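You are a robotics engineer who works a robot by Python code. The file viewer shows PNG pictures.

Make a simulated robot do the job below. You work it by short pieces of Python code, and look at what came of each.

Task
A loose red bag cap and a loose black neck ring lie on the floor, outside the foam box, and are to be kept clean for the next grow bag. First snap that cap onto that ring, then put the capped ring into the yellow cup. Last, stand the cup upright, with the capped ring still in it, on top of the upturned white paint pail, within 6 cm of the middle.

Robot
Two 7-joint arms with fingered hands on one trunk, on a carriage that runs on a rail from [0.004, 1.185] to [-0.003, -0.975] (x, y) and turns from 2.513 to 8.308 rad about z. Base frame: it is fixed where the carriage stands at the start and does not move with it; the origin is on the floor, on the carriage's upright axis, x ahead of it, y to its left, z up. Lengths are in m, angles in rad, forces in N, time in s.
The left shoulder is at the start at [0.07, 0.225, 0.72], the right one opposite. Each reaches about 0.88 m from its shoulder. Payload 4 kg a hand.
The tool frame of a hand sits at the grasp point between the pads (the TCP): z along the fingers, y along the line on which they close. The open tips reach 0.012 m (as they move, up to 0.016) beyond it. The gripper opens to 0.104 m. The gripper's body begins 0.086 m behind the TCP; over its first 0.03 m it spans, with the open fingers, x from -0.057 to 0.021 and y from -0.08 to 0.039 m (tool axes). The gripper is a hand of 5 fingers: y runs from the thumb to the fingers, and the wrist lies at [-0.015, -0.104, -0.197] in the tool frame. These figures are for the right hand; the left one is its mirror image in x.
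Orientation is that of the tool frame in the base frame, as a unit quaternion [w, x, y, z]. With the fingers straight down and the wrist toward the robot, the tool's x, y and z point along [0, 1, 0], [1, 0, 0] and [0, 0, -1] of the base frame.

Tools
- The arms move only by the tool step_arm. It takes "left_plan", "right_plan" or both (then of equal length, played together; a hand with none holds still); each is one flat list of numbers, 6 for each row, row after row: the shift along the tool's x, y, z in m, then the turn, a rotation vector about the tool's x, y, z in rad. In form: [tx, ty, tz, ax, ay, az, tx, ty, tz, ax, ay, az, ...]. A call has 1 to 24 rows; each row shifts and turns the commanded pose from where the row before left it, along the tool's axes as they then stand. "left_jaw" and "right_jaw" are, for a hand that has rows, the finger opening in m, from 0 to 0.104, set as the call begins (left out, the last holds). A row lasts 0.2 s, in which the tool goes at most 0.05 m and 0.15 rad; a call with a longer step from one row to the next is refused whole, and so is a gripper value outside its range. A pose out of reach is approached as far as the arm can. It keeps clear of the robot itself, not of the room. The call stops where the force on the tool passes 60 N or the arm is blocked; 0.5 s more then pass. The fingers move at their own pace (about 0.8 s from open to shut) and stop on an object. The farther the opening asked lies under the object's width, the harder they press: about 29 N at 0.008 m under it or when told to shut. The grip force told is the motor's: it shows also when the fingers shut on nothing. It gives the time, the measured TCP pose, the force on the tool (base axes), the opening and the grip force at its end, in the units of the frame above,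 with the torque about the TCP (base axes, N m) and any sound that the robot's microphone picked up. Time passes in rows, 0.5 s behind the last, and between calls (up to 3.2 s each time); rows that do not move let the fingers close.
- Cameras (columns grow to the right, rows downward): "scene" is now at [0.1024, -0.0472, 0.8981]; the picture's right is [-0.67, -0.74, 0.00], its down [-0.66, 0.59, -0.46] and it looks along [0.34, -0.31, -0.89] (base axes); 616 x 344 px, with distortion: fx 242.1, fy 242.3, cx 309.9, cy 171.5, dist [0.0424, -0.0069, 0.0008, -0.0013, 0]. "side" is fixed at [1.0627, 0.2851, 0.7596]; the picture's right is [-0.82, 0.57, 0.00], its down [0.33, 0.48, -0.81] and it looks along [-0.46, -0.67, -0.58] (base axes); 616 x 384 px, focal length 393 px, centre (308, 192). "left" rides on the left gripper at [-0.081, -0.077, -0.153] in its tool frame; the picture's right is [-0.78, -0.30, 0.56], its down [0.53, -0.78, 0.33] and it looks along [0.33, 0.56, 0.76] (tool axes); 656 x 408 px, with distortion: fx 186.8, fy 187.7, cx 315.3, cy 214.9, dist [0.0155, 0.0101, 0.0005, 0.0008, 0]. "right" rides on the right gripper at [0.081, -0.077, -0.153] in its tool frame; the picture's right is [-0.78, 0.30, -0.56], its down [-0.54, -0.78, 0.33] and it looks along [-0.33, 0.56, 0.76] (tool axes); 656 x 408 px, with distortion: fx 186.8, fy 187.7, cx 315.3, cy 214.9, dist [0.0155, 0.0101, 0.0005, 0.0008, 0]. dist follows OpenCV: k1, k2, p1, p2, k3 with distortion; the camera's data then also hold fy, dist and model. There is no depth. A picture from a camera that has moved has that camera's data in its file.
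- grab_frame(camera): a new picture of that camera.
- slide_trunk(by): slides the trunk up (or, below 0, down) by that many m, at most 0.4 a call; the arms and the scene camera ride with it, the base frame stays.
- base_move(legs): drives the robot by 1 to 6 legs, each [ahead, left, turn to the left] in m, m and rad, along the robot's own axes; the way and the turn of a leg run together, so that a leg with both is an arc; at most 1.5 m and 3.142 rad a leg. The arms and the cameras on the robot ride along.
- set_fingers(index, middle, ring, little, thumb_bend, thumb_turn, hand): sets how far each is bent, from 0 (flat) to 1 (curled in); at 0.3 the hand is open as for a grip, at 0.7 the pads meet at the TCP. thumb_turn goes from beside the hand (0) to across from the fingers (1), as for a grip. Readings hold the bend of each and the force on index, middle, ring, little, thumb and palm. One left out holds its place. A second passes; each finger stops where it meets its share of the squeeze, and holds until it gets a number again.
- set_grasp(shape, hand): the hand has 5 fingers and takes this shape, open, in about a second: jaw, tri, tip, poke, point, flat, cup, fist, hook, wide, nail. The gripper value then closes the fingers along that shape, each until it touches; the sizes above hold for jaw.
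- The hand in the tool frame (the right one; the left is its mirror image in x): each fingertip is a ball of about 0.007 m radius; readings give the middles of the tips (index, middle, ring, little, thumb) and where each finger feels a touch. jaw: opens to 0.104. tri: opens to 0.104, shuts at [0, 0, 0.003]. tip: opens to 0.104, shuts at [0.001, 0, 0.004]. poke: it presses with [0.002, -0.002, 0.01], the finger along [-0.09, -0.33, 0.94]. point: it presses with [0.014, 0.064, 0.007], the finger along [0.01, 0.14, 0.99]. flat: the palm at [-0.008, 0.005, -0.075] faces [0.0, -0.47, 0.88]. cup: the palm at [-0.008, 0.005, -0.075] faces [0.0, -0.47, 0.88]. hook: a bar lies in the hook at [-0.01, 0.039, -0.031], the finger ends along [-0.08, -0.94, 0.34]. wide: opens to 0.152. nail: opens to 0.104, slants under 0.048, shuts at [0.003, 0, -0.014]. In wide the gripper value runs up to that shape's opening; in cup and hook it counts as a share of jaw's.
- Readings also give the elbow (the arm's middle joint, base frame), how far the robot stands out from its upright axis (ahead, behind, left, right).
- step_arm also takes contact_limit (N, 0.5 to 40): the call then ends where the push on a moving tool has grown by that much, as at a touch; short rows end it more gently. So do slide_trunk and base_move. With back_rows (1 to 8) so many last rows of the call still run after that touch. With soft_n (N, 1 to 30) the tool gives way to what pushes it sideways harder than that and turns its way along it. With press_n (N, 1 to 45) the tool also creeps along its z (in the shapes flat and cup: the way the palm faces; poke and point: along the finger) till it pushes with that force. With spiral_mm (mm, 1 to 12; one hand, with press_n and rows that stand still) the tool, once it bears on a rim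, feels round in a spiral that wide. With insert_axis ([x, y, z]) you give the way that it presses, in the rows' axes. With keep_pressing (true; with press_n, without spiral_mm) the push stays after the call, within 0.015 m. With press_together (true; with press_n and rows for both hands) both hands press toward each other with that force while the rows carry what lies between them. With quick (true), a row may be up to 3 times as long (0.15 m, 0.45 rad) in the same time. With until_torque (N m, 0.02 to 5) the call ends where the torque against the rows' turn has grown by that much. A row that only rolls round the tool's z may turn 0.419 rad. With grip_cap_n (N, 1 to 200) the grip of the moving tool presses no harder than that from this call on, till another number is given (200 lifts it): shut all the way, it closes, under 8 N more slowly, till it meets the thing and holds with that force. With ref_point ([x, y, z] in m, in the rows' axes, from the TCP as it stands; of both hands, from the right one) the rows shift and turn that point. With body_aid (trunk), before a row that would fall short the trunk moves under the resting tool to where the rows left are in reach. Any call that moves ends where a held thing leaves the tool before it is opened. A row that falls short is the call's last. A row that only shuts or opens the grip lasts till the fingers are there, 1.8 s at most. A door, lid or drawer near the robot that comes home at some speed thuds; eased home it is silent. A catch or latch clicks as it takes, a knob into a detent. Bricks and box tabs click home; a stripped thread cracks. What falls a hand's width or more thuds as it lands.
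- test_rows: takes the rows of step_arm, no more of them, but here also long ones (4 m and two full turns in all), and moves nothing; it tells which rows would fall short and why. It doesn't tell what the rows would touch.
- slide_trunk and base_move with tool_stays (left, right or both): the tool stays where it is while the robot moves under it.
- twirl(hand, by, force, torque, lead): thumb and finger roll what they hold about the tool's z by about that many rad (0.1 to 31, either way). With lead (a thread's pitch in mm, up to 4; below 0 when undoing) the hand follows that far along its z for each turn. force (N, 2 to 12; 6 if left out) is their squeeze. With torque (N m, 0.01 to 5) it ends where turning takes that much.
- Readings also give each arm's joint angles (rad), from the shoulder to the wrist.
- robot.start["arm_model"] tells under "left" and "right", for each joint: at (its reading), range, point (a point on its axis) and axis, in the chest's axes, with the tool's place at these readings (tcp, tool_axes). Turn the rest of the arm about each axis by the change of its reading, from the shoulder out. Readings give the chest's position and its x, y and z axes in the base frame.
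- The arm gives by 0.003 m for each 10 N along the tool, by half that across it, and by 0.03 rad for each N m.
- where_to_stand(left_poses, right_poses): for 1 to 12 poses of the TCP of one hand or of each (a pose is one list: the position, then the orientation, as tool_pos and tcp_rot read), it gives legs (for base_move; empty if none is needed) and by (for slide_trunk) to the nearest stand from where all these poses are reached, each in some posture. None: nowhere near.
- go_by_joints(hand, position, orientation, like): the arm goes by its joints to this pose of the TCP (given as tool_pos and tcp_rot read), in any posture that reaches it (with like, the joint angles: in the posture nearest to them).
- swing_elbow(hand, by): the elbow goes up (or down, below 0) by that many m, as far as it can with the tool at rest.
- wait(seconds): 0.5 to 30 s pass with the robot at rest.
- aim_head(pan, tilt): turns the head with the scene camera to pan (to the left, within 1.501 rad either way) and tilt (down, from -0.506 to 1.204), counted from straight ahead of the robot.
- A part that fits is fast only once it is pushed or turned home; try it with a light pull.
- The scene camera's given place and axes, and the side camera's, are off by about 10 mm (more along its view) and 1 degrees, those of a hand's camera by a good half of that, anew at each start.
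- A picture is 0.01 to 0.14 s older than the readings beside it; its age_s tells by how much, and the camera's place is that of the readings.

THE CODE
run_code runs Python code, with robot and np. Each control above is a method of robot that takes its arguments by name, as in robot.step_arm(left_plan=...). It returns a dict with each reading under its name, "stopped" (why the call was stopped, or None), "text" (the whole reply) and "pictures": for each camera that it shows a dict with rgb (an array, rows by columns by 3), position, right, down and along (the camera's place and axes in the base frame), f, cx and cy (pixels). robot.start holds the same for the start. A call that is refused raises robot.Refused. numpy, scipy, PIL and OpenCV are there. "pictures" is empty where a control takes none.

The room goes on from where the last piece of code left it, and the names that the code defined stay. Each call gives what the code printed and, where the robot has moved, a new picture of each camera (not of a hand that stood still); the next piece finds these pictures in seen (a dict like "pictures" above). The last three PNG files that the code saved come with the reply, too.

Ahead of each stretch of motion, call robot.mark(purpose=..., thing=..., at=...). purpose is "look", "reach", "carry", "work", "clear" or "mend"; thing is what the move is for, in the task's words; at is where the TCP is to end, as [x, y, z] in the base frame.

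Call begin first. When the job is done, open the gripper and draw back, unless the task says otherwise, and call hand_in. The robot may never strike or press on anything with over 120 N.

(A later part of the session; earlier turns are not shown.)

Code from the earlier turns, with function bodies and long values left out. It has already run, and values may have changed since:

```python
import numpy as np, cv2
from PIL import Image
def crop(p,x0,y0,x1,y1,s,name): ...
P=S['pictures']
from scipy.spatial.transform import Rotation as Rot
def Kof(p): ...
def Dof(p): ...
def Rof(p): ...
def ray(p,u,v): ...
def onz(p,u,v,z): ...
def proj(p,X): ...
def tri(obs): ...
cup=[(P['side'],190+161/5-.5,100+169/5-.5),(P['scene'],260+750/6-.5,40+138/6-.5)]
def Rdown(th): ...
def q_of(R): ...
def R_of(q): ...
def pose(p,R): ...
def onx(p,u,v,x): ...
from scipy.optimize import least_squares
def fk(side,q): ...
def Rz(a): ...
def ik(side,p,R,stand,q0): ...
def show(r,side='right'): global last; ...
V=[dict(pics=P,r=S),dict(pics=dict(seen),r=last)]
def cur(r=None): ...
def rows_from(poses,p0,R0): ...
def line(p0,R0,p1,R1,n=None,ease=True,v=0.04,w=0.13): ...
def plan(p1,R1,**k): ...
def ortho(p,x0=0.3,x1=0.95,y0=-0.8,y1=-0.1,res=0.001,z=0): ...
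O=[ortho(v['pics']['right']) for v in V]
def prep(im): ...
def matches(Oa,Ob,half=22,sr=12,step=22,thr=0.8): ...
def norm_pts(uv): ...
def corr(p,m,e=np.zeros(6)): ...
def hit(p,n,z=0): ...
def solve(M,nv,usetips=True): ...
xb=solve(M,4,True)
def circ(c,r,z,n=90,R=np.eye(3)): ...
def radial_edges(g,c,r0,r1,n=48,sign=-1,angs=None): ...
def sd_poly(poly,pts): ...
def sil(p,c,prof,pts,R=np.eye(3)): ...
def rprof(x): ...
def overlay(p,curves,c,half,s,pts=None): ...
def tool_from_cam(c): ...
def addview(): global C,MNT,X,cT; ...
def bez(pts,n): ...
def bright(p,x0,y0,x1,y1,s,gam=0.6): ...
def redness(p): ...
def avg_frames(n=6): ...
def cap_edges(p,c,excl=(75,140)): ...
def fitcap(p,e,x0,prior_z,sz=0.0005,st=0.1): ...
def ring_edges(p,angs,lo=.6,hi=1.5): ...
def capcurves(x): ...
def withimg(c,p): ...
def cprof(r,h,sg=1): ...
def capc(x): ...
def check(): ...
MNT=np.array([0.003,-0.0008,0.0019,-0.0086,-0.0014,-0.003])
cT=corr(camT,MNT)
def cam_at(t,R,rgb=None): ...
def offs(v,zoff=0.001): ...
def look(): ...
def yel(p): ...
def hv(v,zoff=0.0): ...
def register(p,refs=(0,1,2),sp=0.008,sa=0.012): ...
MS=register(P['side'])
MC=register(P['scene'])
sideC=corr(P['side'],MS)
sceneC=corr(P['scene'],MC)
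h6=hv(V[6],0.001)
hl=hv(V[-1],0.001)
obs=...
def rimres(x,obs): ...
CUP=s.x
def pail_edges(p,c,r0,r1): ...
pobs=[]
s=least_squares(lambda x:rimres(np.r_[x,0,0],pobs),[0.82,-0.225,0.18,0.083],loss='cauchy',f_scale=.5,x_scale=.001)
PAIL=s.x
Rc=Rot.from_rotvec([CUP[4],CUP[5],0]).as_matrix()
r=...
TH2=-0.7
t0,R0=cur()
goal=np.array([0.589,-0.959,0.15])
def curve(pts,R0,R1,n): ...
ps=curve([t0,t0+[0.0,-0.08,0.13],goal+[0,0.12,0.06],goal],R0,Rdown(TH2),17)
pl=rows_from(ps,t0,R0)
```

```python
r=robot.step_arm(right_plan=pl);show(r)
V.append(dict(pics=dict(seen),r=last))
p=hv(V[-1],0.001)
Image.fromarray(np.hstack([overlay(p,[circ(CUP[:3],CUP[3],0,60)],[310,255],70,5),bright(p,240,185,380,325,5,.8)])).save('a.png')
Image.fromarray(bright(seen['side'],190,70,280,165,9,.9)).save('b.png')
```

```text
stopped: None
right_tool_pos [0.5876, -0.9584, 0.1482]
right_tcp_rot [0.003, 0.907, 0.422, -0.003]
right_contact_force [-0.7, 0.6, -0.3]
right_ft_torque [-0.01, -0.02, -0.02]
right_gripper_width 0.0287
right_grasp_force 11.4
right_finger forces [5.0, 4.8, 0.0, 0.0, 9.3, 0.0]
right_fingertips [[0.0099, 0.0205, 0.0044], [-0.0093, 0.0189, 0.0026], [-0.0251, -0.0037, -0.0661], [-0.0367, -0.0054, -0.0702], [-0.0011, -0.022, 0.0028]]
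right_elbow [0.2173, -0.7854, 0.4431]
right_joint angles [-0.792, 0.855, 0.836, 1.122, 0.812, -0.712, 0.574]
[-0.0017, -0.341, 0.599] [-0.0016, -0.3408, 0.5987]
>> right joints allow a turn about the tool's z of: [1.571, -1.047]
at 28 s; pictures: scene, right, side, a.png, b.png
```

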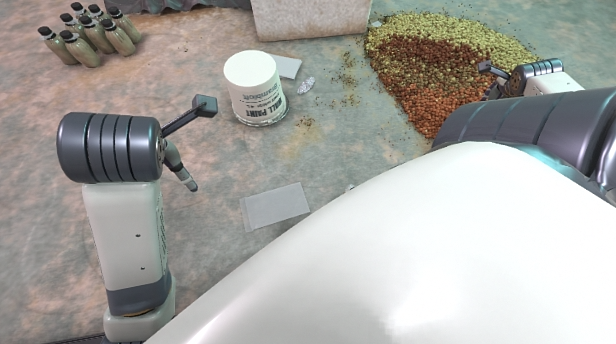

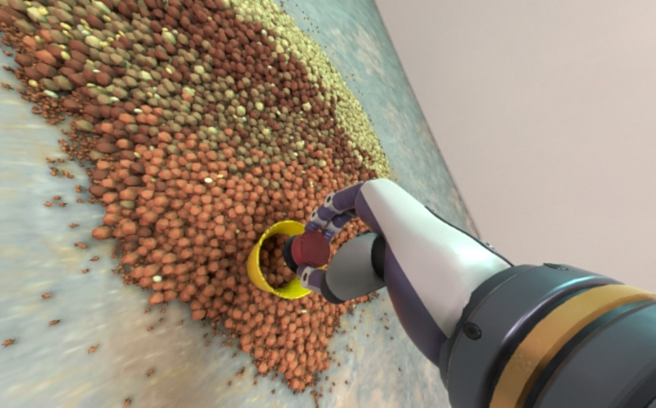

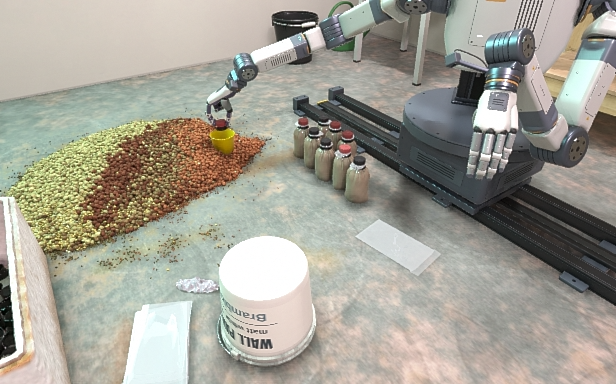

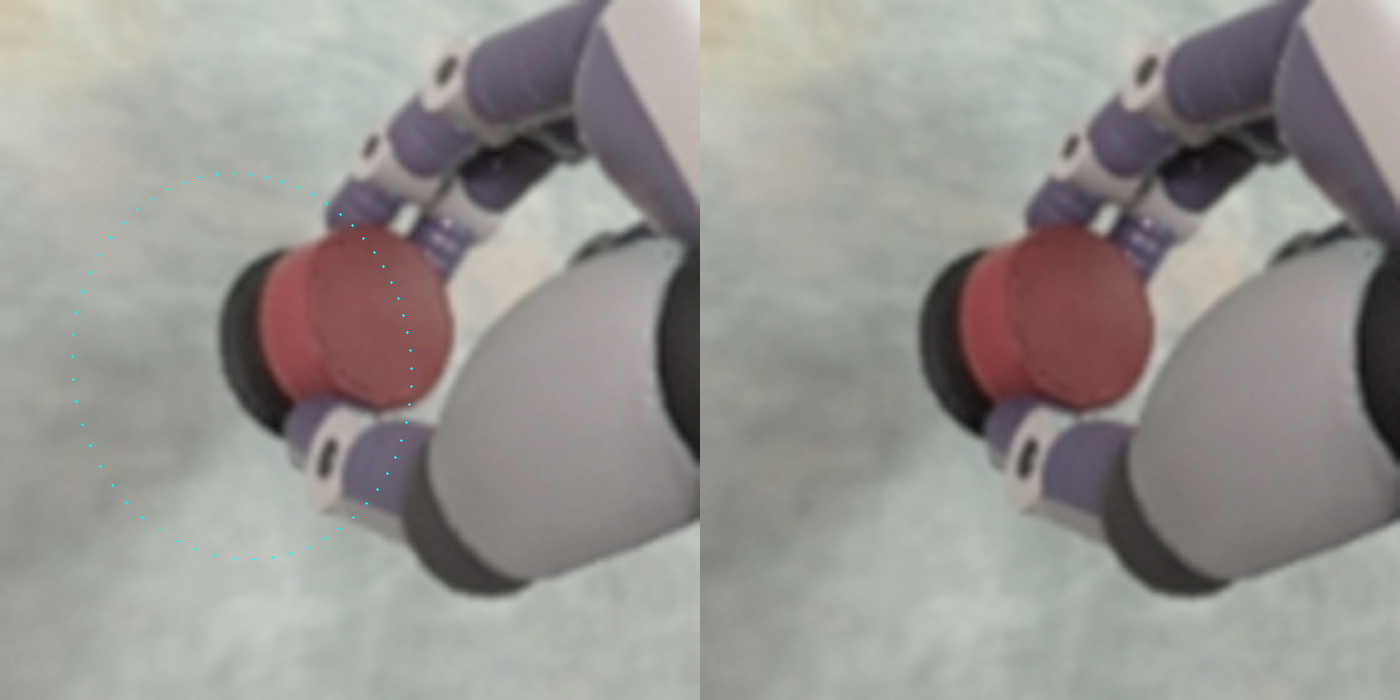

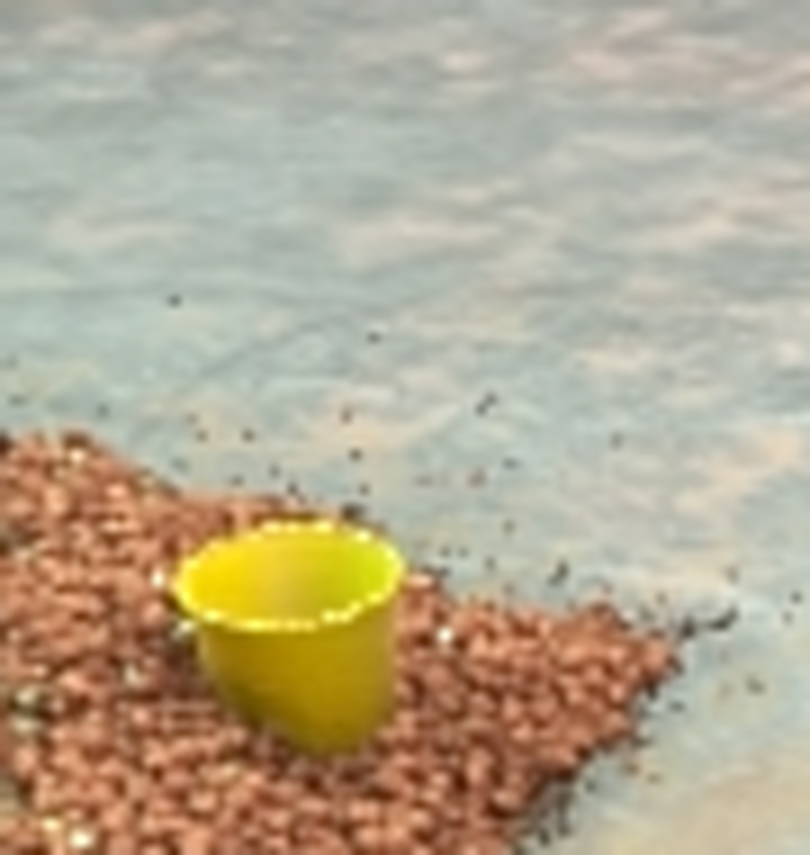

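```python
V[-1]=dict(pics=dict(seen),r=last)
p=hv(V[-1],0.001)
Image.fromarray(np.hstack([overlay(p,[circ(CUP[:3],CUP[3],0,60)],[295,255],60,6),bright(p,235,195,355,315,6,.6)])).save('a.png')
Image.fromarray(bright(seen['side'],190,70,280,165,9,.9)).save('b.png')
```

```text
at 28 s; pictures: a.png, b.png
```

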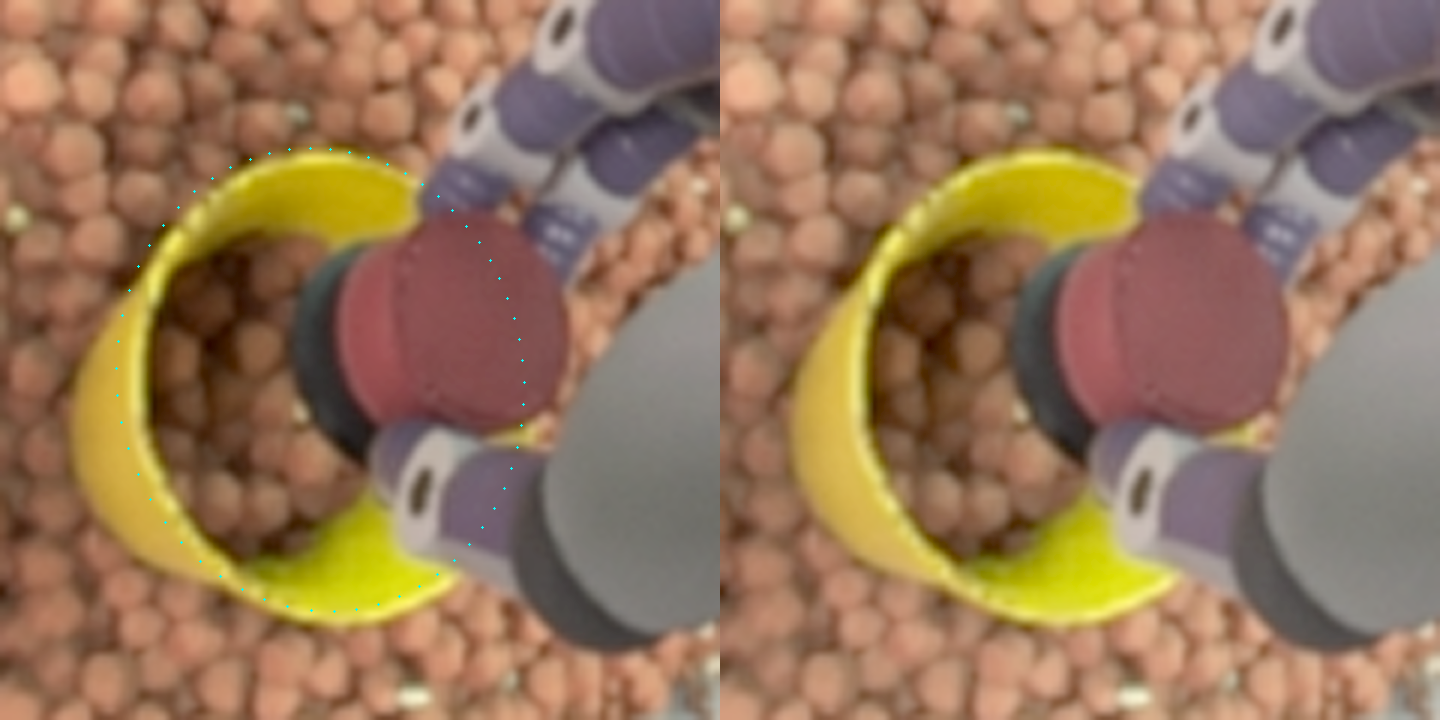

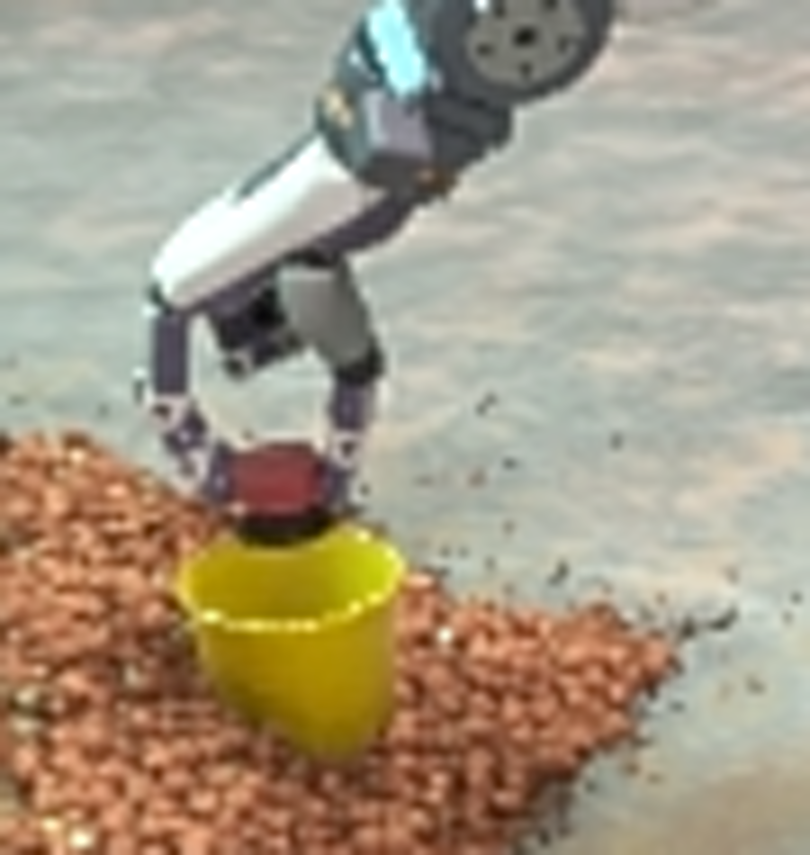

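```python
ob=(p,np.array([[330,155],[400,175],[260,170],[205,212],[165,270],[145,340],[143,420],[160,490],[205,555],[270,603],[340,620],[410,605],[450,582],[540,435]])/6-.5+[235,195])
s=least_squares(rimres,CUP,args=(obs+[ob,ob],),x_scale=[.001]*4+[.02]*2);CUP=s.x;print('cup rim',CUP,np.std(s.fun))
s=least_squares(lambda x:rimres(np.r_[x[:2],CUP[2],x[2],0,0],[ob]),[.589,-.96,.044],x_scale=.001);print('this view',s.x,np.std(s.fun));CUPV=s.x
for n,(u,v),x in [('DIP',(477,115),.017),('PIP',(562,20),.018),('thumb IP',(422,492),.009),('thumb MCP',(560,540),0.010)]:
    print(n,onx(cT,u/6-.5+235,v/6-.5+195,x))
t,R=cur();print('cup in tool',R.T@(np.r_[CUPV[:2],CUP[2]]-t-[0,0,.001]))
# hand outline from the side camera, in the plane x_tool=0
sc=dict(sideC);sc['position']=R.T@(sideC['position']-t);sc['right'],sc['down'],sc['along']=(R.T@Rof(sideC)).T
for n,(u,v),x in [('cap',(278,462),0),('index PIP out',(148,412),.009),('index DIP out',(178,468),.009),('index prox in',(190,380),.009),('thumb IP out',(362,450),0),('thumb MCP out',(383,372),0),('ring PIP',(235,375),-.026)]:
    print(n,onx(sc,u/9-.5+190,v/9-.5+70,x))
```

```text
cup rim [ 0.5865 -0.964   0.1006  0.0448  0.0022  0.011 ] 0.5169714472673067
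this view [ 0.5862 -0.9641  0.0448] 0.4050567001811833
DIP [ 0.017   0.0286 -0.0102]
PIP [ 0.018   0.0384 -0.0305]
thumb IP [ 0.009  -0.0336 -0.0198]
thumb MCP [ 0.01   -0.0418 -0.0546]
cup in tool [-0.0049  0.0025  0.0486]
cap [ 0.      0.0006 -0.0031]
index PIP out [ 0.009   0.0468 -0.0264]
index DIP out [ 0.009   0.0383 -0.0029]
index prox in [ 0.009   0.028  -0.0406]
thumb IP out [ 0.     -0.034  -0.0099]
thumb MCP out [ 0.     -0.0462 -0.0433]
ring PIP [-0.026   0.0222 -0.0273]
at 28 s; pictures: none, as the robot has not moved
```

```python
t0,R0=cur();t0=t0+[0,0,0.001]
goal=np.array([CUPV[0],CUPV[1],0.089])
robot.mark(purpose='carry',thing='capped ring',at=[float(v) for v in goal])
ps=curve([t0,np.r_[goal[:2],0.135],np.r_[goal[:2],0.11],goal],R0,Rdown(TH2),8)
r=robot.step_arm(right_plan=rows_from(ps,t0,R0),contact_limit=3.0);show(r)
g=robot.grab_frame(camera='right')['pictures']['right'];sd=robot.grab_frame(camera='side')['pictures']['side']
V.append(dict(pics=dict(right=g,side=sd),r=last));p=hv(V[-1],0.001)
Image.fromarray(np.hstack([overlay(p,[circ([CUPV[0],CUPV[1],CUP[2]],CUPV[2],0,60)],[310,250],70,5),bright(sd,190,90,260,160,10,.9)])).save('a.png')
```

```text
stopped: stopped in row 8 (right hand): the force on the tool changed by as much as was asked; the commanded pose now lies on the row's line, as far along as the tool got
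right_tool_pos [0.5882, -0.9648, 0.0937]
right_tcp_rot [0.0, 0.907, 0.422, -0.001]
right_contact_force [-0.3, -0.5, 1.1]
right_ft_torque [0.0, -0.02, -0.01]
right_gripper_width 0.0291
right_grasp_force 13.4
right_finger forces [5.0, 8.7, 0.0, 0.0, 12.7, 0.0]
right_fingertips [[0.0098, 0.0218, 0.0027], [-0.0092, 0.0195, 0.0024], [-0.0251, -0.0037, -0.0661], [-0.0367, -0.0054, -0.0702], [-0.0025, -0.0212, 0.0027]]
right_elbow [0.2413, -0.7674, 0.4167]
right_joint angles [-0.625, 0.857, 0.696, 0.915, 0.843, -0.588, 0.471]
[-0.0017, -0.341, 0.599] [-0.0016, -0.3407, 0.5986]
>> right joints allow a turn about the tool's z of: [1.396, -0.175]
>> stopped in row 8 (right hand): the force on the tool changed by as much as was asked; the commanded pose now lies on the row's line, as far along as the tool got
at 33 s; pictures: scene, right, side, a.png
```

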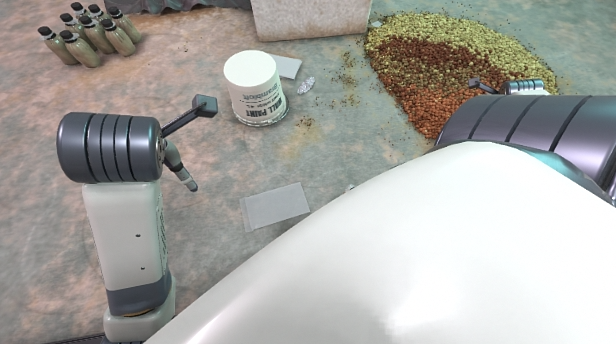

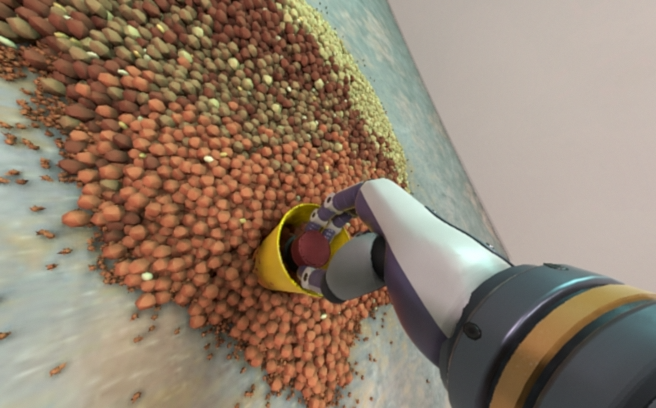

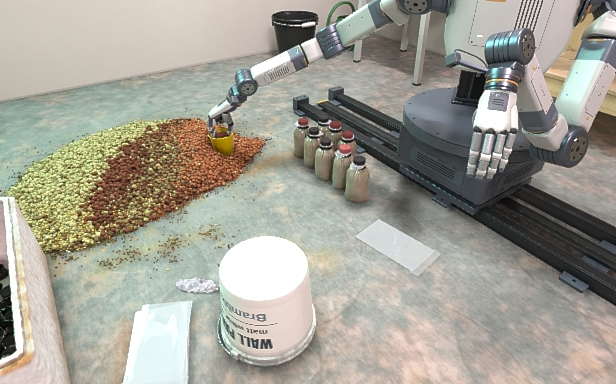

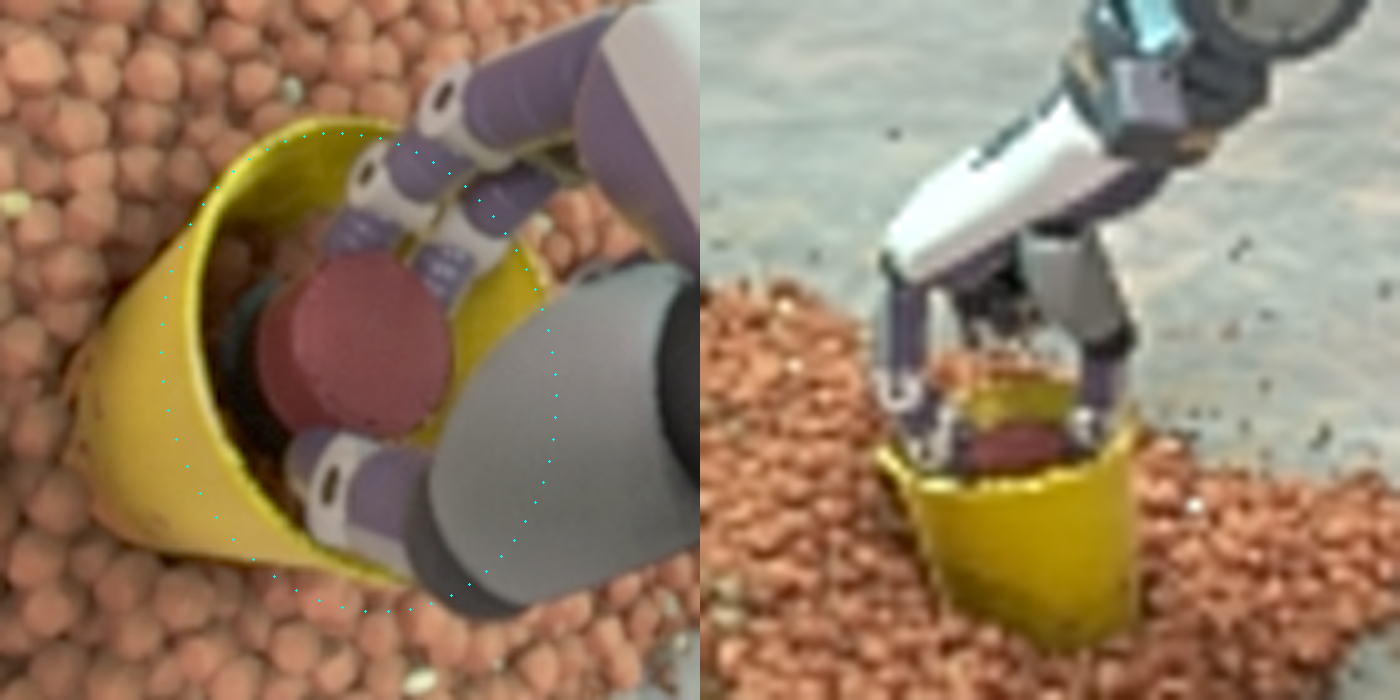

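```python
print([l for l in last['text'].split('\n') if 'touch' in l])
ob2=(p,np.array([[385,125],[340,120],[290,130],[240,165],[205,215],[190,280],[192,350],[210,420],[245,480],[290,535],[340,565],[400,582],[522,245],[545,290]])/5-.5+[240,180])
sdC=corr(sd,MS)
ob3=(sdC,(np.array([[882,455],[915,483],[960,488],[1020,483],[1080,468],[1120,445],[1135,425],[1010,380],[1060,378]])-[700,0])/10-.5+[190,90])
def f(x): return np.r_[rimres(np.r_[x[:3],CUPV[2],x[3:]],[ob2,ob3]),(x[2]-CUP[2])/.003]
s=least_squares(f,np.r_[CUPV[:2],CUP[2],.001,.001],x_scale=[.001]*3+[.02]*2);print(s.x,np.std(s.fun))
t,R=cur();print('cup in tool',R.T@(s.x[:3]-t-[0,0,.001]))
Rc=Rot.from_rotvec([s.x[3],s.x[4],0]).as_matrix()
Image.fromarray(np.hstack([overlay(p,[circ(s.x[:3],CUPV[2],0,60,Rc)],[310,250],70,5),overlay(sdC,[circ(s.x[:3],CUPV[2],0,40,Rc)],[225,135],25,14)])).save('a.png')
Image.fromarray(np.hstack([bright(V[-2]['pics']['side'],200,115,250,165,12,.9),bright(sd,200,115,250,165,12,.9)])).save('b.png')
```

```text
['right_touch: [[0.0091, 0.0166, 0.0032], [-0.0078, 0.0145, 0.0025], -, -, [-0.0013, -0.0183, 0.0024]]']
[ 0.5896 -0.969   0.1008  0.0516  0.0422] 0.20223765013998787
cup in tool [-0.0023  0.0037 -0.0061]
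at 33 s; pictures: a.png, b.png
```

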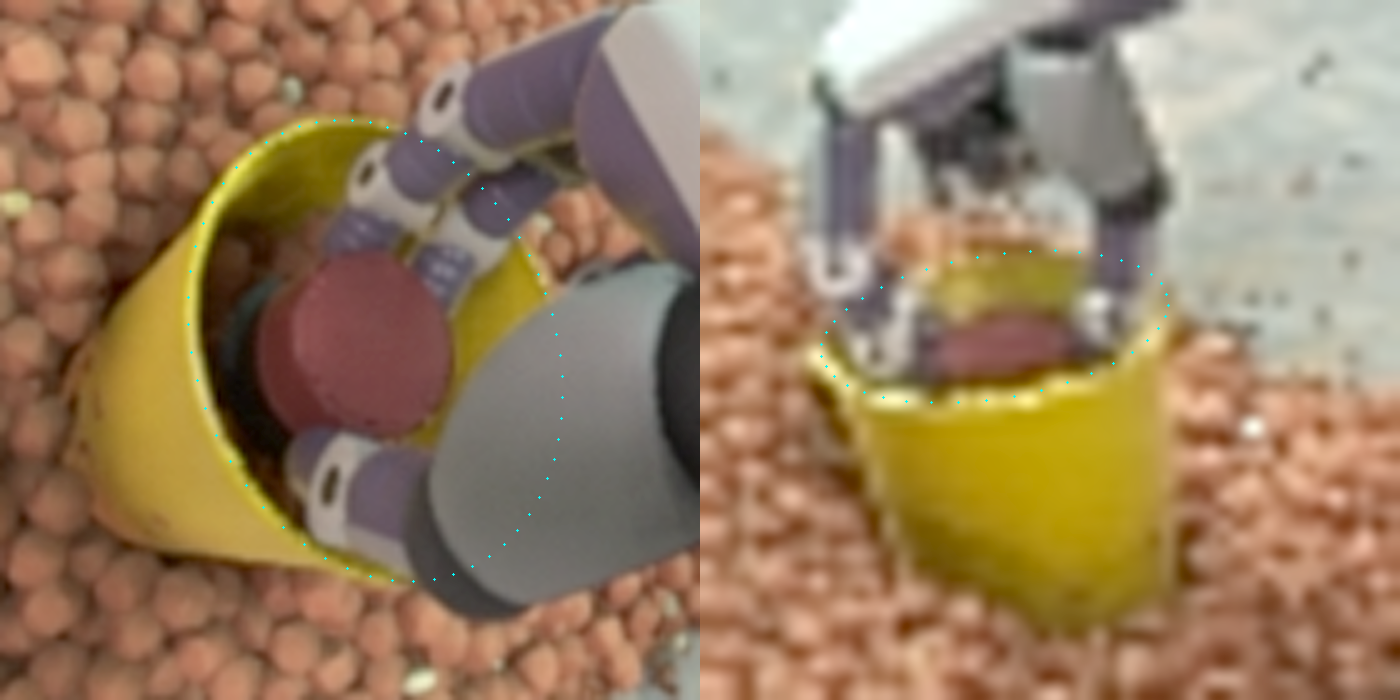

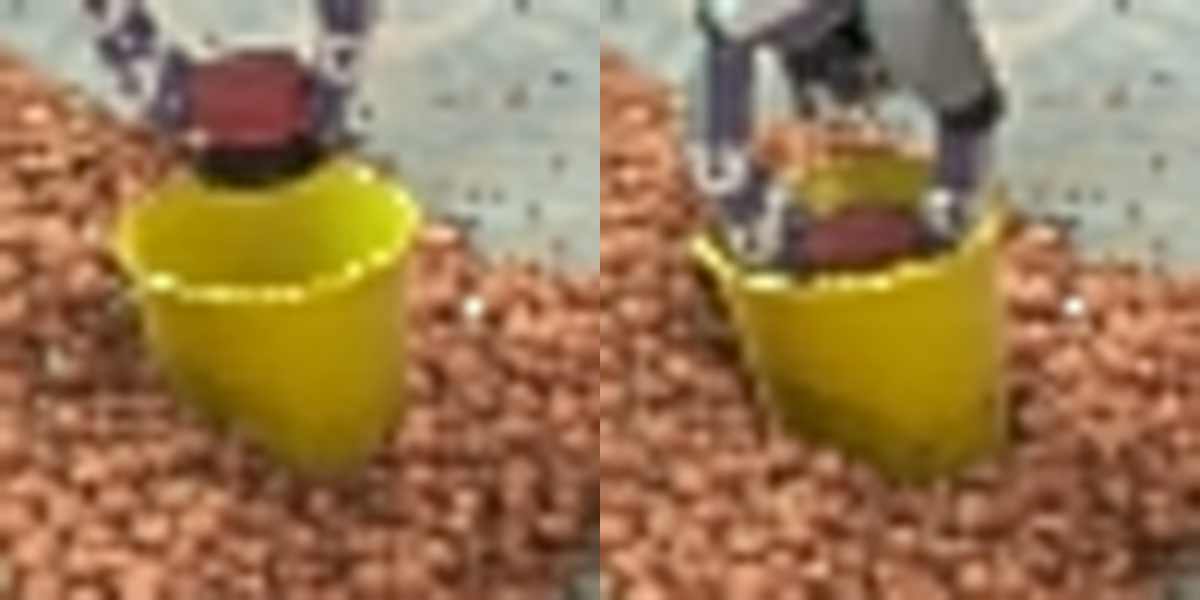

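```python
for n,(u,v),x in [('DIP',(648,402),.015),('PIP',(672,394),.016),('thumb IP',(590,607),.009),('thumb MCP',(655,590),0.012)]:
    print(n,onx(cT,u/2-.25,v/2-.25,x))
robot.mark(purpose='clear',thing='capped ring',at=[0.587,-0.964,0.125])
r=robot.step_arm(right_plan=[0,-0.001,-0.002,0,0,0, 0,-0.0005,-0.002,0,0,0, 0,0,-0.004,0,0,0, 0,0,-0.009,0,0,0, 0,0,-0.010,0,0,0, 0,0,-0.005,0,0,0],right_jaw=0.042);show(r)
def snap():
    g=robot.grab_frame(camera='right')['pictures']['right'];sd=robot.grab_frame(camera='side')['pictures']['side']
    V.append(dict(pics=dict(right=g,side=sd),r=last));return hv(V[-1],0.001),corr(sd,MS)
p,sdC=snap()
Image.fromarray(np.hstack([overlay(p,[circ([CUPV[0],CUPV[1],CUP[2]],CUPV[2],0,60)],[300,255],70,5),bright(sdC,190,90,260,160,10,.9)])).save('a.png')
```

```text
DIP [ 0.015   0.0439 -0.017 ]
PIP [ 0.016   0.036  -0.0402]
thumb IP [ 0.009  -0.0538 -0.0183]
thumb MCP [ 0.012  -0.0488 -0.0595]
stopped: None
right_tool_pos [0.5843, -0.9633, 0.1262]
right_tcp_rot [-0.003, 0.907, 0.42, 0.001]
right_contact_force [0.8, -0.6, -1.2]
right_ft_torque [0.02, 0.0, 0.0]
right_gripper_width 0.0425
right_grasp_force 0.1
right_finger forces [0.1, 0.0, 0.1, 0.1, 0.0, 0.1]
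right_fingertips [[0.0091, 0.0282, 0.0034], [-0.0079, 0.0281, 0.004], [-0.0254, -0.0067, -0.0557], [-0.036, -0.0086, -0.0617], [0.0001, -0.0299, 0.0023]]
right_elbow [0.2225, -0.7826, 0.4311]
right_joint angles [-0.731, 0.853, 0.791, 1.037, 0.846, -0.663, 0.511]
[-0.0017, -0.341, 0.599] [-0.0015, -0.3408, 0.5986]
>> right joints allow a turn about the tool's z of: [1.571, -0.175]
at 36 s; pictures: scene, right, side, a.png
```

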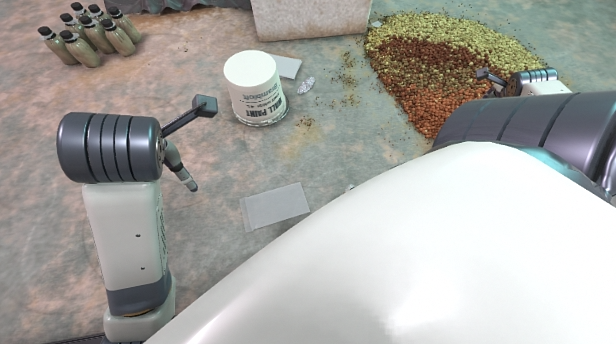

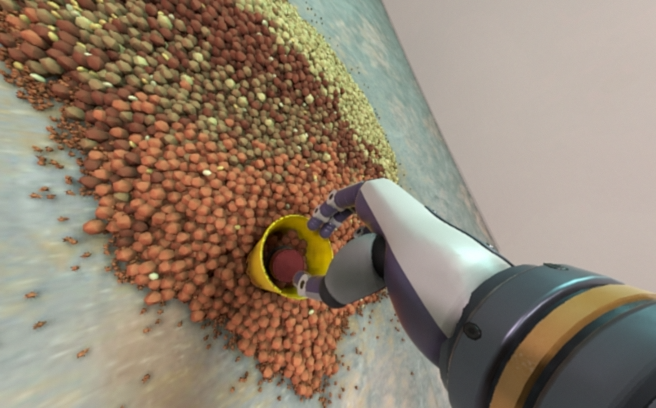

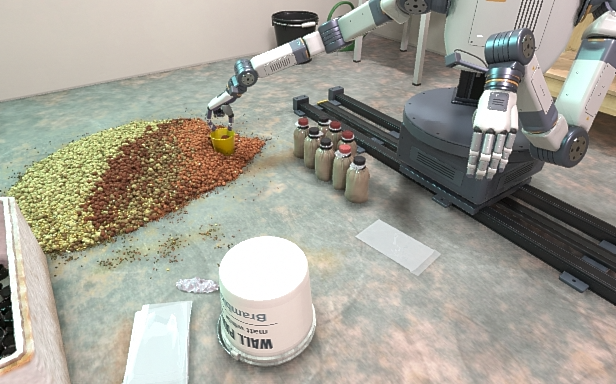

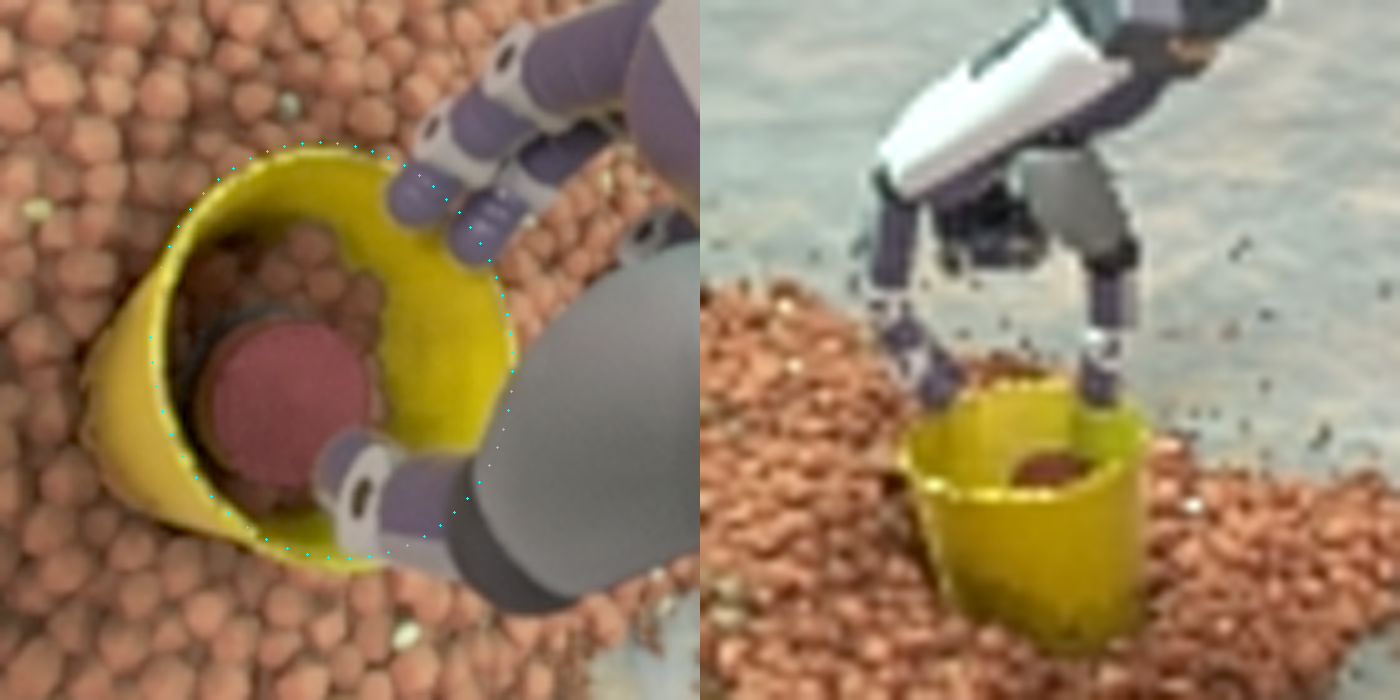

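```python
ob2=(p,np.array([[385,165],[340,150],[290,152],[240,172],[195,215],[168,265],[160,330],[165,400],[190,470],[235,530],[290,562],[340,570],[385,565],[500,285],[515,360]])/5-.5+[230,185])
ob3=(sdC,(np.array([[903,450],[935,485],[980,497],[1030,497],[1090,480],[1125,455],[1145,425],[1010,385],[1060,383]])-[700,0])/10-.5+[190,90])
def f(x): return np.r_[rimres(np.r_[x[:3],x[5],x[3:5]],[ob2,ob3]),(x[2]-CUP[2])/.003,(x[5]-CUPV[2])/.001]
s=least_squares(f,np.r_[CUPV[:2],CUP[2],.001,.001,CUPV[2]],x_scale=[.001]*3+[.02]*2+[.001]);print(s.x,np.std(s.fun));CUP2=s.x
t,R=cur();print('cup in tool',R.T@(s.x[:3]-t-[0,0,.001]))
ec=(p,np.array([[290,322],[340,335],[367,375],[368,415],[300,487],[255,478],[222,440],[212,395],[222,355],[250,330]])/5-.5+[230,185])
es=(sdC,(np.array([[1012,475],[1030,458],[1055,453],[1085,460]])-[700,0])/10-.5+[190,90])
s=least_squares(lambda x:np.r_[rimres(np.r_[x[:3],0.0175,x[3:5]],[ec,es]),x[3:]/.3],[.585,-.963,.07,.001,.001],x_scale=[.001]*3+[.02]*2);print('cap top',s.x,np.std(s.fun))
Image.fromarray(np.hstack([bright(p,240,205,345,310,7,.45),bright(sdC,200,115,249,164,15,.8)])).save('a.png')
```

```text
[ 0.5842 -0.9653  0.0995  0.0238  0.01    0.0454] 0.4560639315034956
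cup in tool [-0.0017  0.0013  0.0277]
cap top [ 0.5766 -0.9538  0.0854 -0.2399 -0.0257] 0.6082928394349275
at 36 s; pictures: a.png
```

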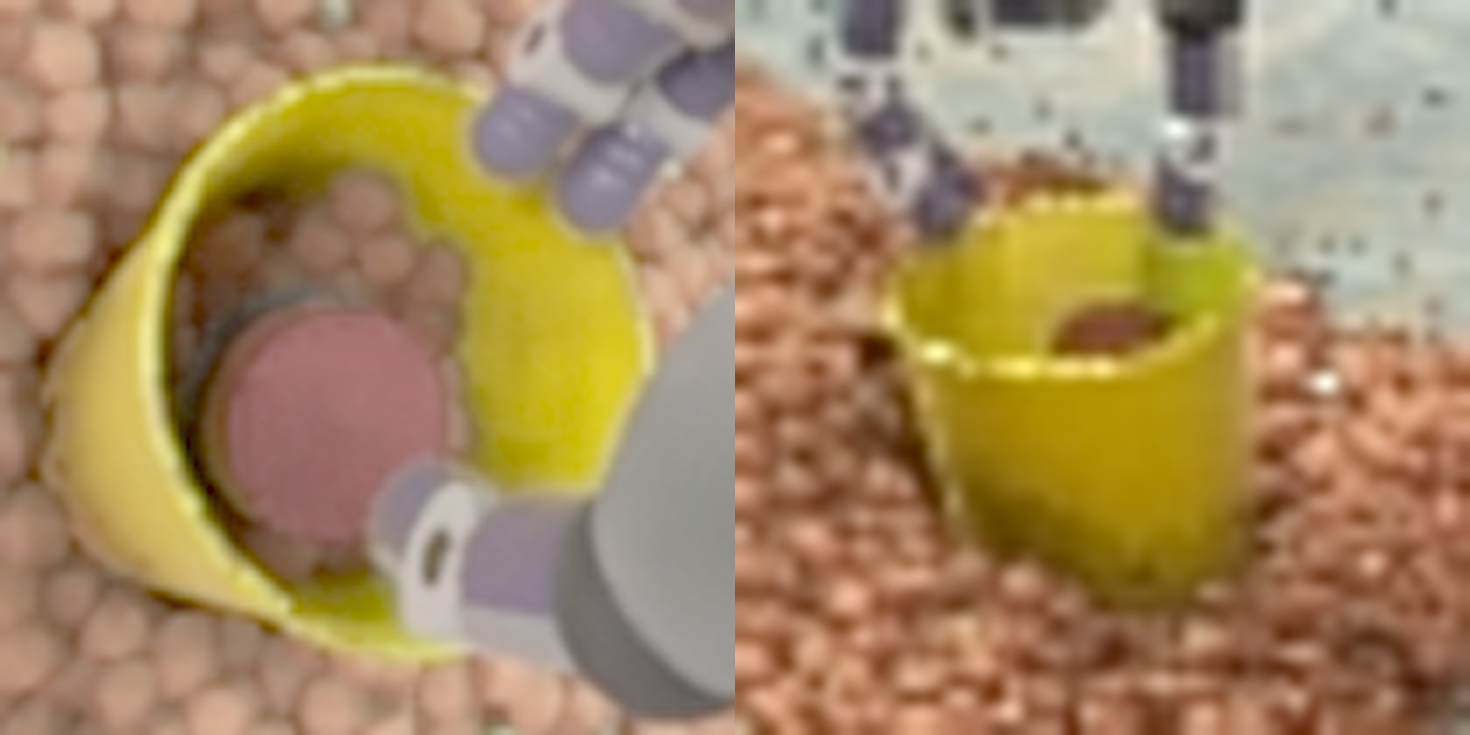

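```python
robot.mark(purpose='reach',thing='yellow cup',at=[0.585,-0.966,0.093])
r=robot.step_arm(right_plan=[-0.0006,0.001,0.002,0,0,0, -0.0006,0.001,0.004,0,0,0, -0.0004,0.0005,0.005,0,0,0],right_jaw=0.104);show(r)
p,sdC=snap()
Image.fromarray(np.hstack([overlay(p,[circ(CUP2[:3],CUP2[5],0,60),np.array(last['right_fingertips'])[[0,1,4]]@cur()[1].T+cur()[0]+[0,0,.001]],[310,255],80,5),bright(sdC,195,95,253,153,14,.9)[:800]])).save('a.png')
Image.fromarray(bright(p,300,170,380,240,12,.7)).save('b.png')
```

```text
stopped: None
right_tool_pos [0.5862, -0.9647, 0.1155]
right_tcp_rot [-0.004, 0.907, 0.422, 0.0]
right_contact_force [0.0, 0.8, 0.1]
right_ft_torque [0.02, 0.02, 0.02]
right_gripper_width 0.0969
right_grasp_force 0.1
right_finger forces [0.0, 0.0, 0.0, 0.0, 0.0, 0.1]
right_fingertips [[0.0092, 0.059, 0.0037], [-0.0085, 0.0589, 0.0042], [-0.0254, -0.0067, -0.0557], [-0.036, -0.0086, -0.0617], [-0.0006, -0.0596, 0.002]]
right_elbow [0.2301, -0.7759, 0.4265]
right_joint angles [-0.689, 0.859, 0.757, 0.983, 0.857, -0.635, 0.483]
[-0.0017, -0.341, 0.599] [-0.0016, -0.3408, 0.5986]
>> right joints allow a turn about the tool's z of: [1.396, -0.175]
at 39 s; pictures: scene, right, side, a.png, b.png
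```

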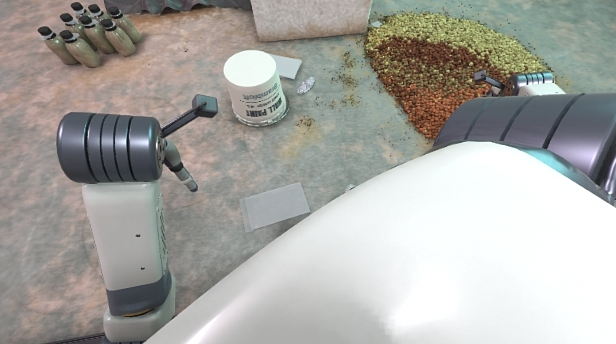

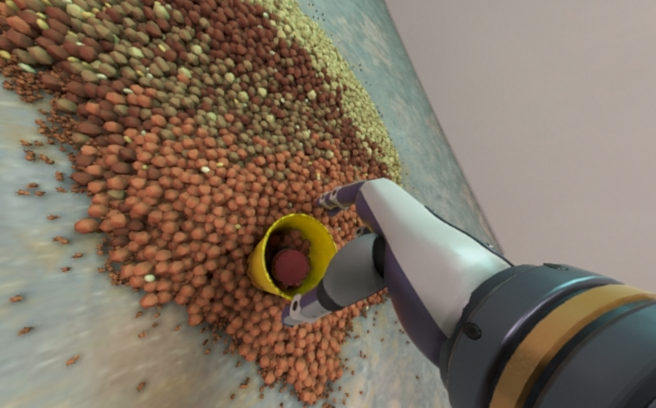

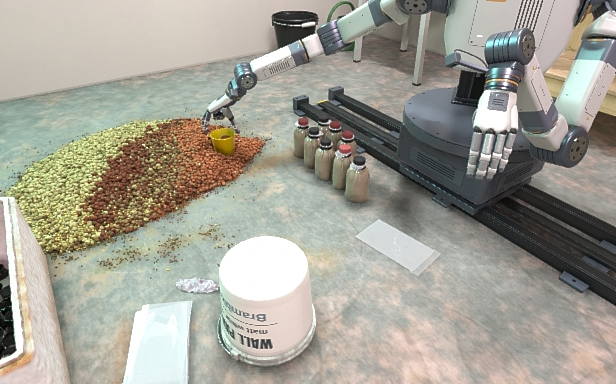

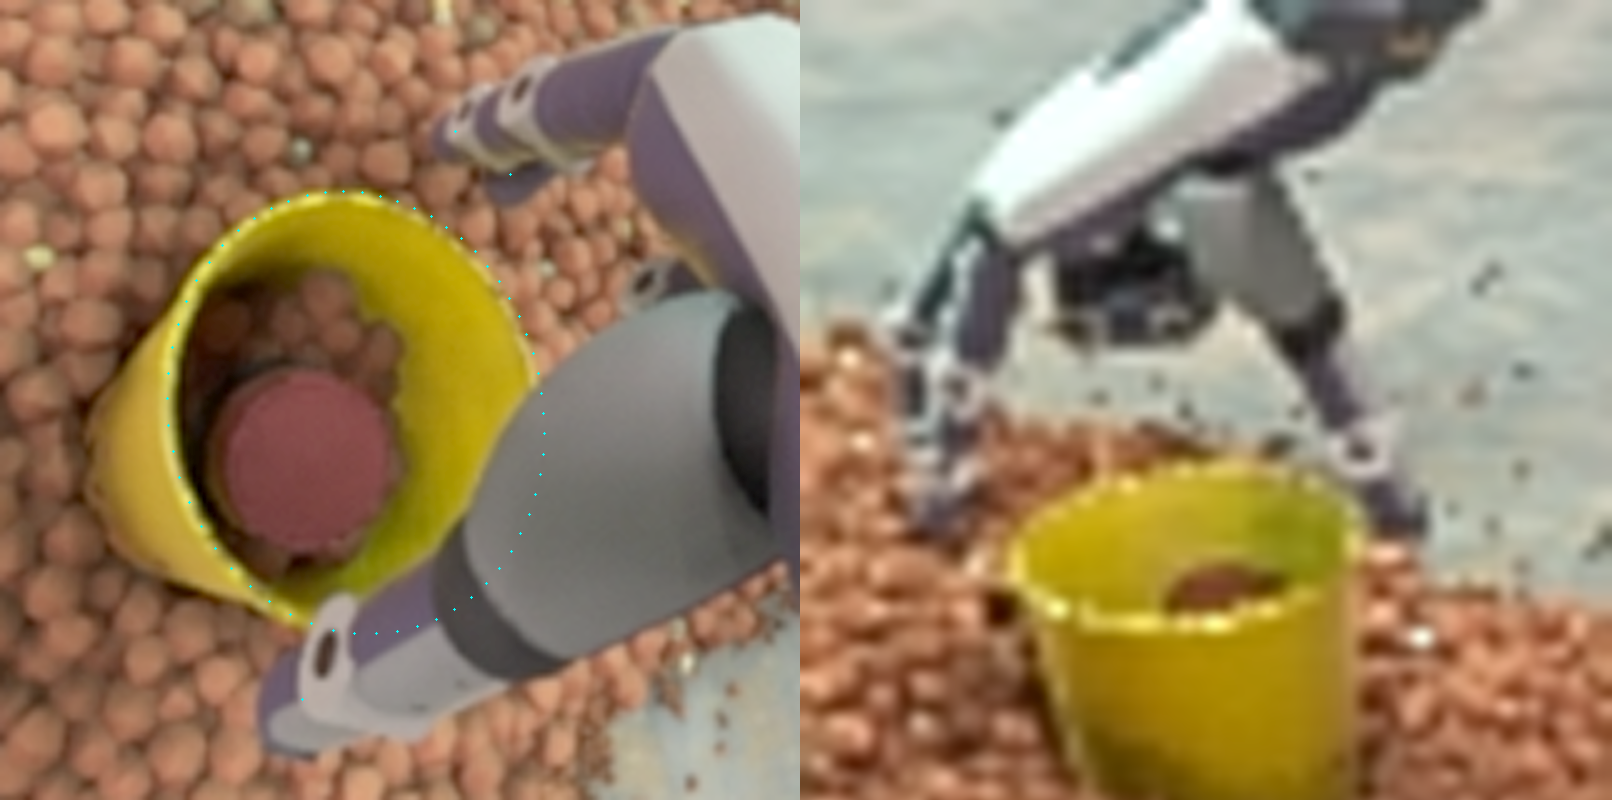

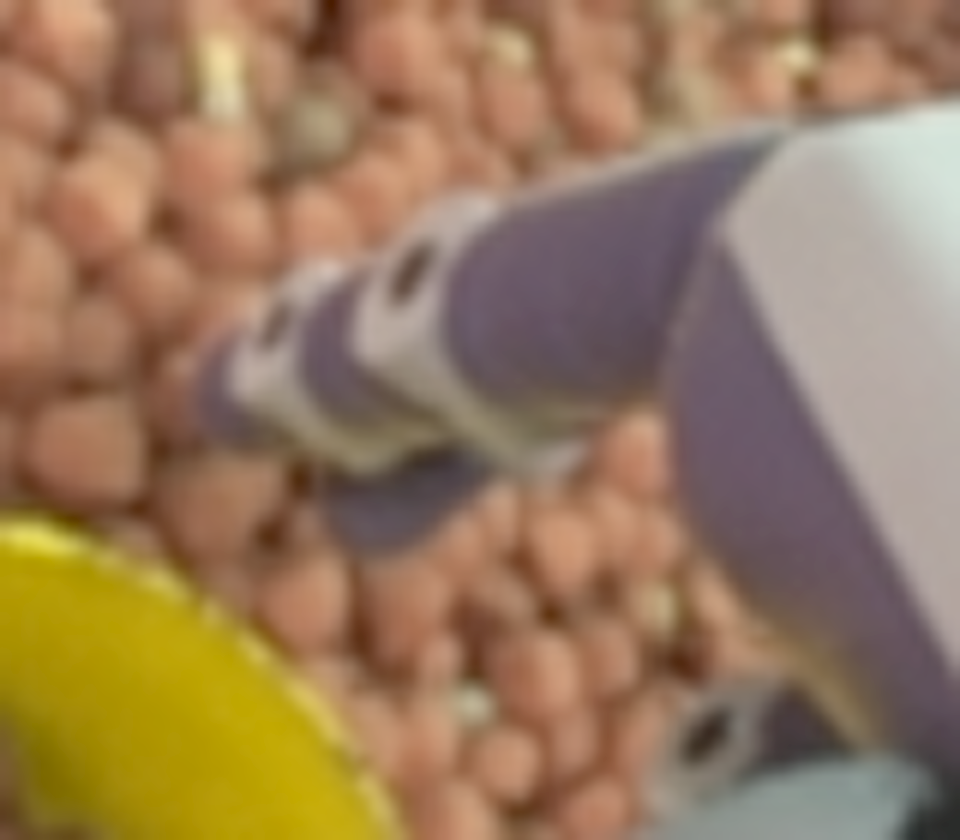

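```python
t,R=cur();t=t+[0,0,.001]
def intool(c,t,R):
    q=dict(c);q['position']=R.T@(c['position']-t);q['right'],q['down'],q['along']=(R.T@Rof(c)).T;return q
sc=intool(sdC,t,R)
print(proj(sc,np.array(last['right_fingertips'])[[0,1,4]]),(np.array([[937,515],[1400,515]])-[800,0])/14-.5+[195,95])
for n,a,b,x in [('DIP',(467,108),(943,455),.016),('PIP',(521,90),(957,388),.017),('thumb IP',(325,657),(1358,452),.008)]:
    ua=np.array(a)/5-.5+[230,175];ub=(np.array(b)-[800,0])/14-.5+[195,95]
    print(n,tri([(cT,*ua),(sc,*ub)]),onx(cT,*ua,x),onx(sc,*ub,x))
ob2=(p,np.array([[385,202],[340,194],[290,202],[240,228],[195,280],[172,345],[172,420],[190,490],[225,565],[270,612],[440,228],[490,285],[525,355]])/5-.5+[230,175])
ob3=(sdC,(np.array([[1010,555],[1057,605],[1130,625],[1210,625],[1275,610],[1325,575],[1358,520],[1285,475],[1190,467],[1125,483],[1060,510]])-[800,0])/14-.5+[195,95])
def f(x): return np.r_[rimres(np.r_[x[:3],x[5],x[3:5]],[ob2,ob3]),(x[2]-CUP[2])/.003,(x[5]-CUPV[2])/.001]
s=least_squares(f,CUP2,x_scale=[.001]*3+[.02]*2+[.001]);print(s.x,np.std(s.fun));CUP3=s.x
print('cup in tool',R.T@(s.x[:3]-t))
print([l for l in last['text'].split('\n') if 'bend' in l])
```

```text
[[204.8805 130.4332]
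 [206.4268 128.4001]
 [237.6743 130.0258]] [[204.2857 131.2857]
 [237.3571 131.2857]]
DIP (array([ 0.0152,  0.0542, -0.0121]), [0.0011, 0.0011]) [ 0.016   0.0518 -0.0131] [ 0.016   0.0547 -0.0133]
PIP (array([ 0.0144,  0.0484, -0.0311]), [0.0004, 0.0004]) [ 0.017   0.0432 -0.0357] [ 0.017   0.0476 -0.0326]
thumb IP (array([ 0.0071, -0.0531, -0.0145]), [0.0019, 0.0019]) [ 0.008  -0.0553 -0.0174] [ 0.008  -0.0515 -0.0146]
[ 0.5839 -0.9649  0.0987  0.0391 -0.0024  0.0455] 0.49985058247867115
cup in tool [-0.0017 -0.0015  0.0178]
['left_bend: [0.3, 0.3, 0.3, 0.3, 0.3, 0.97]', 'right_bend: [0.3, 0.3, 0.95, 0.96, 0.34, 0.98]']
at 39 s; pictures: none, as the robot has not moved
```

```python
r=robot.step_arm(right_plan=[-0.001,-0.0015,0.005,0,0,0, -0.0007,-0.001,0.005,0,0,0, 0,0,0.005,0,0,0, 0,0,0.005,0,0,0, 0,0,0.003,0,0,0, 0,0,0.002,0,0,0],contact_limit=2.5);show(r)
print([l for l in last['text'].split('\n') if 'touch' in l])
p,sdC=snap()
Image.fromarray(np.hstack([overlay(p,[circ(CUP3[:3],CUP3[5],0,60),np.array(last['right_fingertips'])[[0,1,4]]@cur()[1].T+cur()[0]+[0,0,.001]],[310,255],80,5),bright(sdC,195,100,253,158,14,.9)[:800]])).save('a.png')
```

```text
stopped: None
right_tool_pos [0.5838, -0.9663, 0.0911]
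right_tcp_rot [-0.004, 0.907, 0.422, 0.001]
right_contact_force [0.9, -0.4, -0.2]
right_ft_torque [-0.01, 0.0, -0.01]
right_gripper_width 0.097
right_grasp_force 0.0
right_finger forces [0.0, 0.0, 0.0, 0.0, 0.1, 0.0]
right_fingertips [[0.0092, 0.059, 0.0037], [-0.0085, 0.0589, 0.0042], [-0.0254, -0.0067, -0.0557], [-0.036, -0.0086, -0.0617], [-0.0003, -0.0596, 0.0005]]
right_elbow [0.2382, -0.7692, 0.4152]
right_joint angles [-0.623, 0.85, 0.703, 0.901, 0.869, -0.581, 0.436]
[-0.0017, -0.341, 0.599] [-0.0015, -0.3408, 0.5986]
>> right joints allow a turn about the tool's z of: [1.396, -0.175]
[]
at 46 s; pictures: scene, right, side, a.png
```

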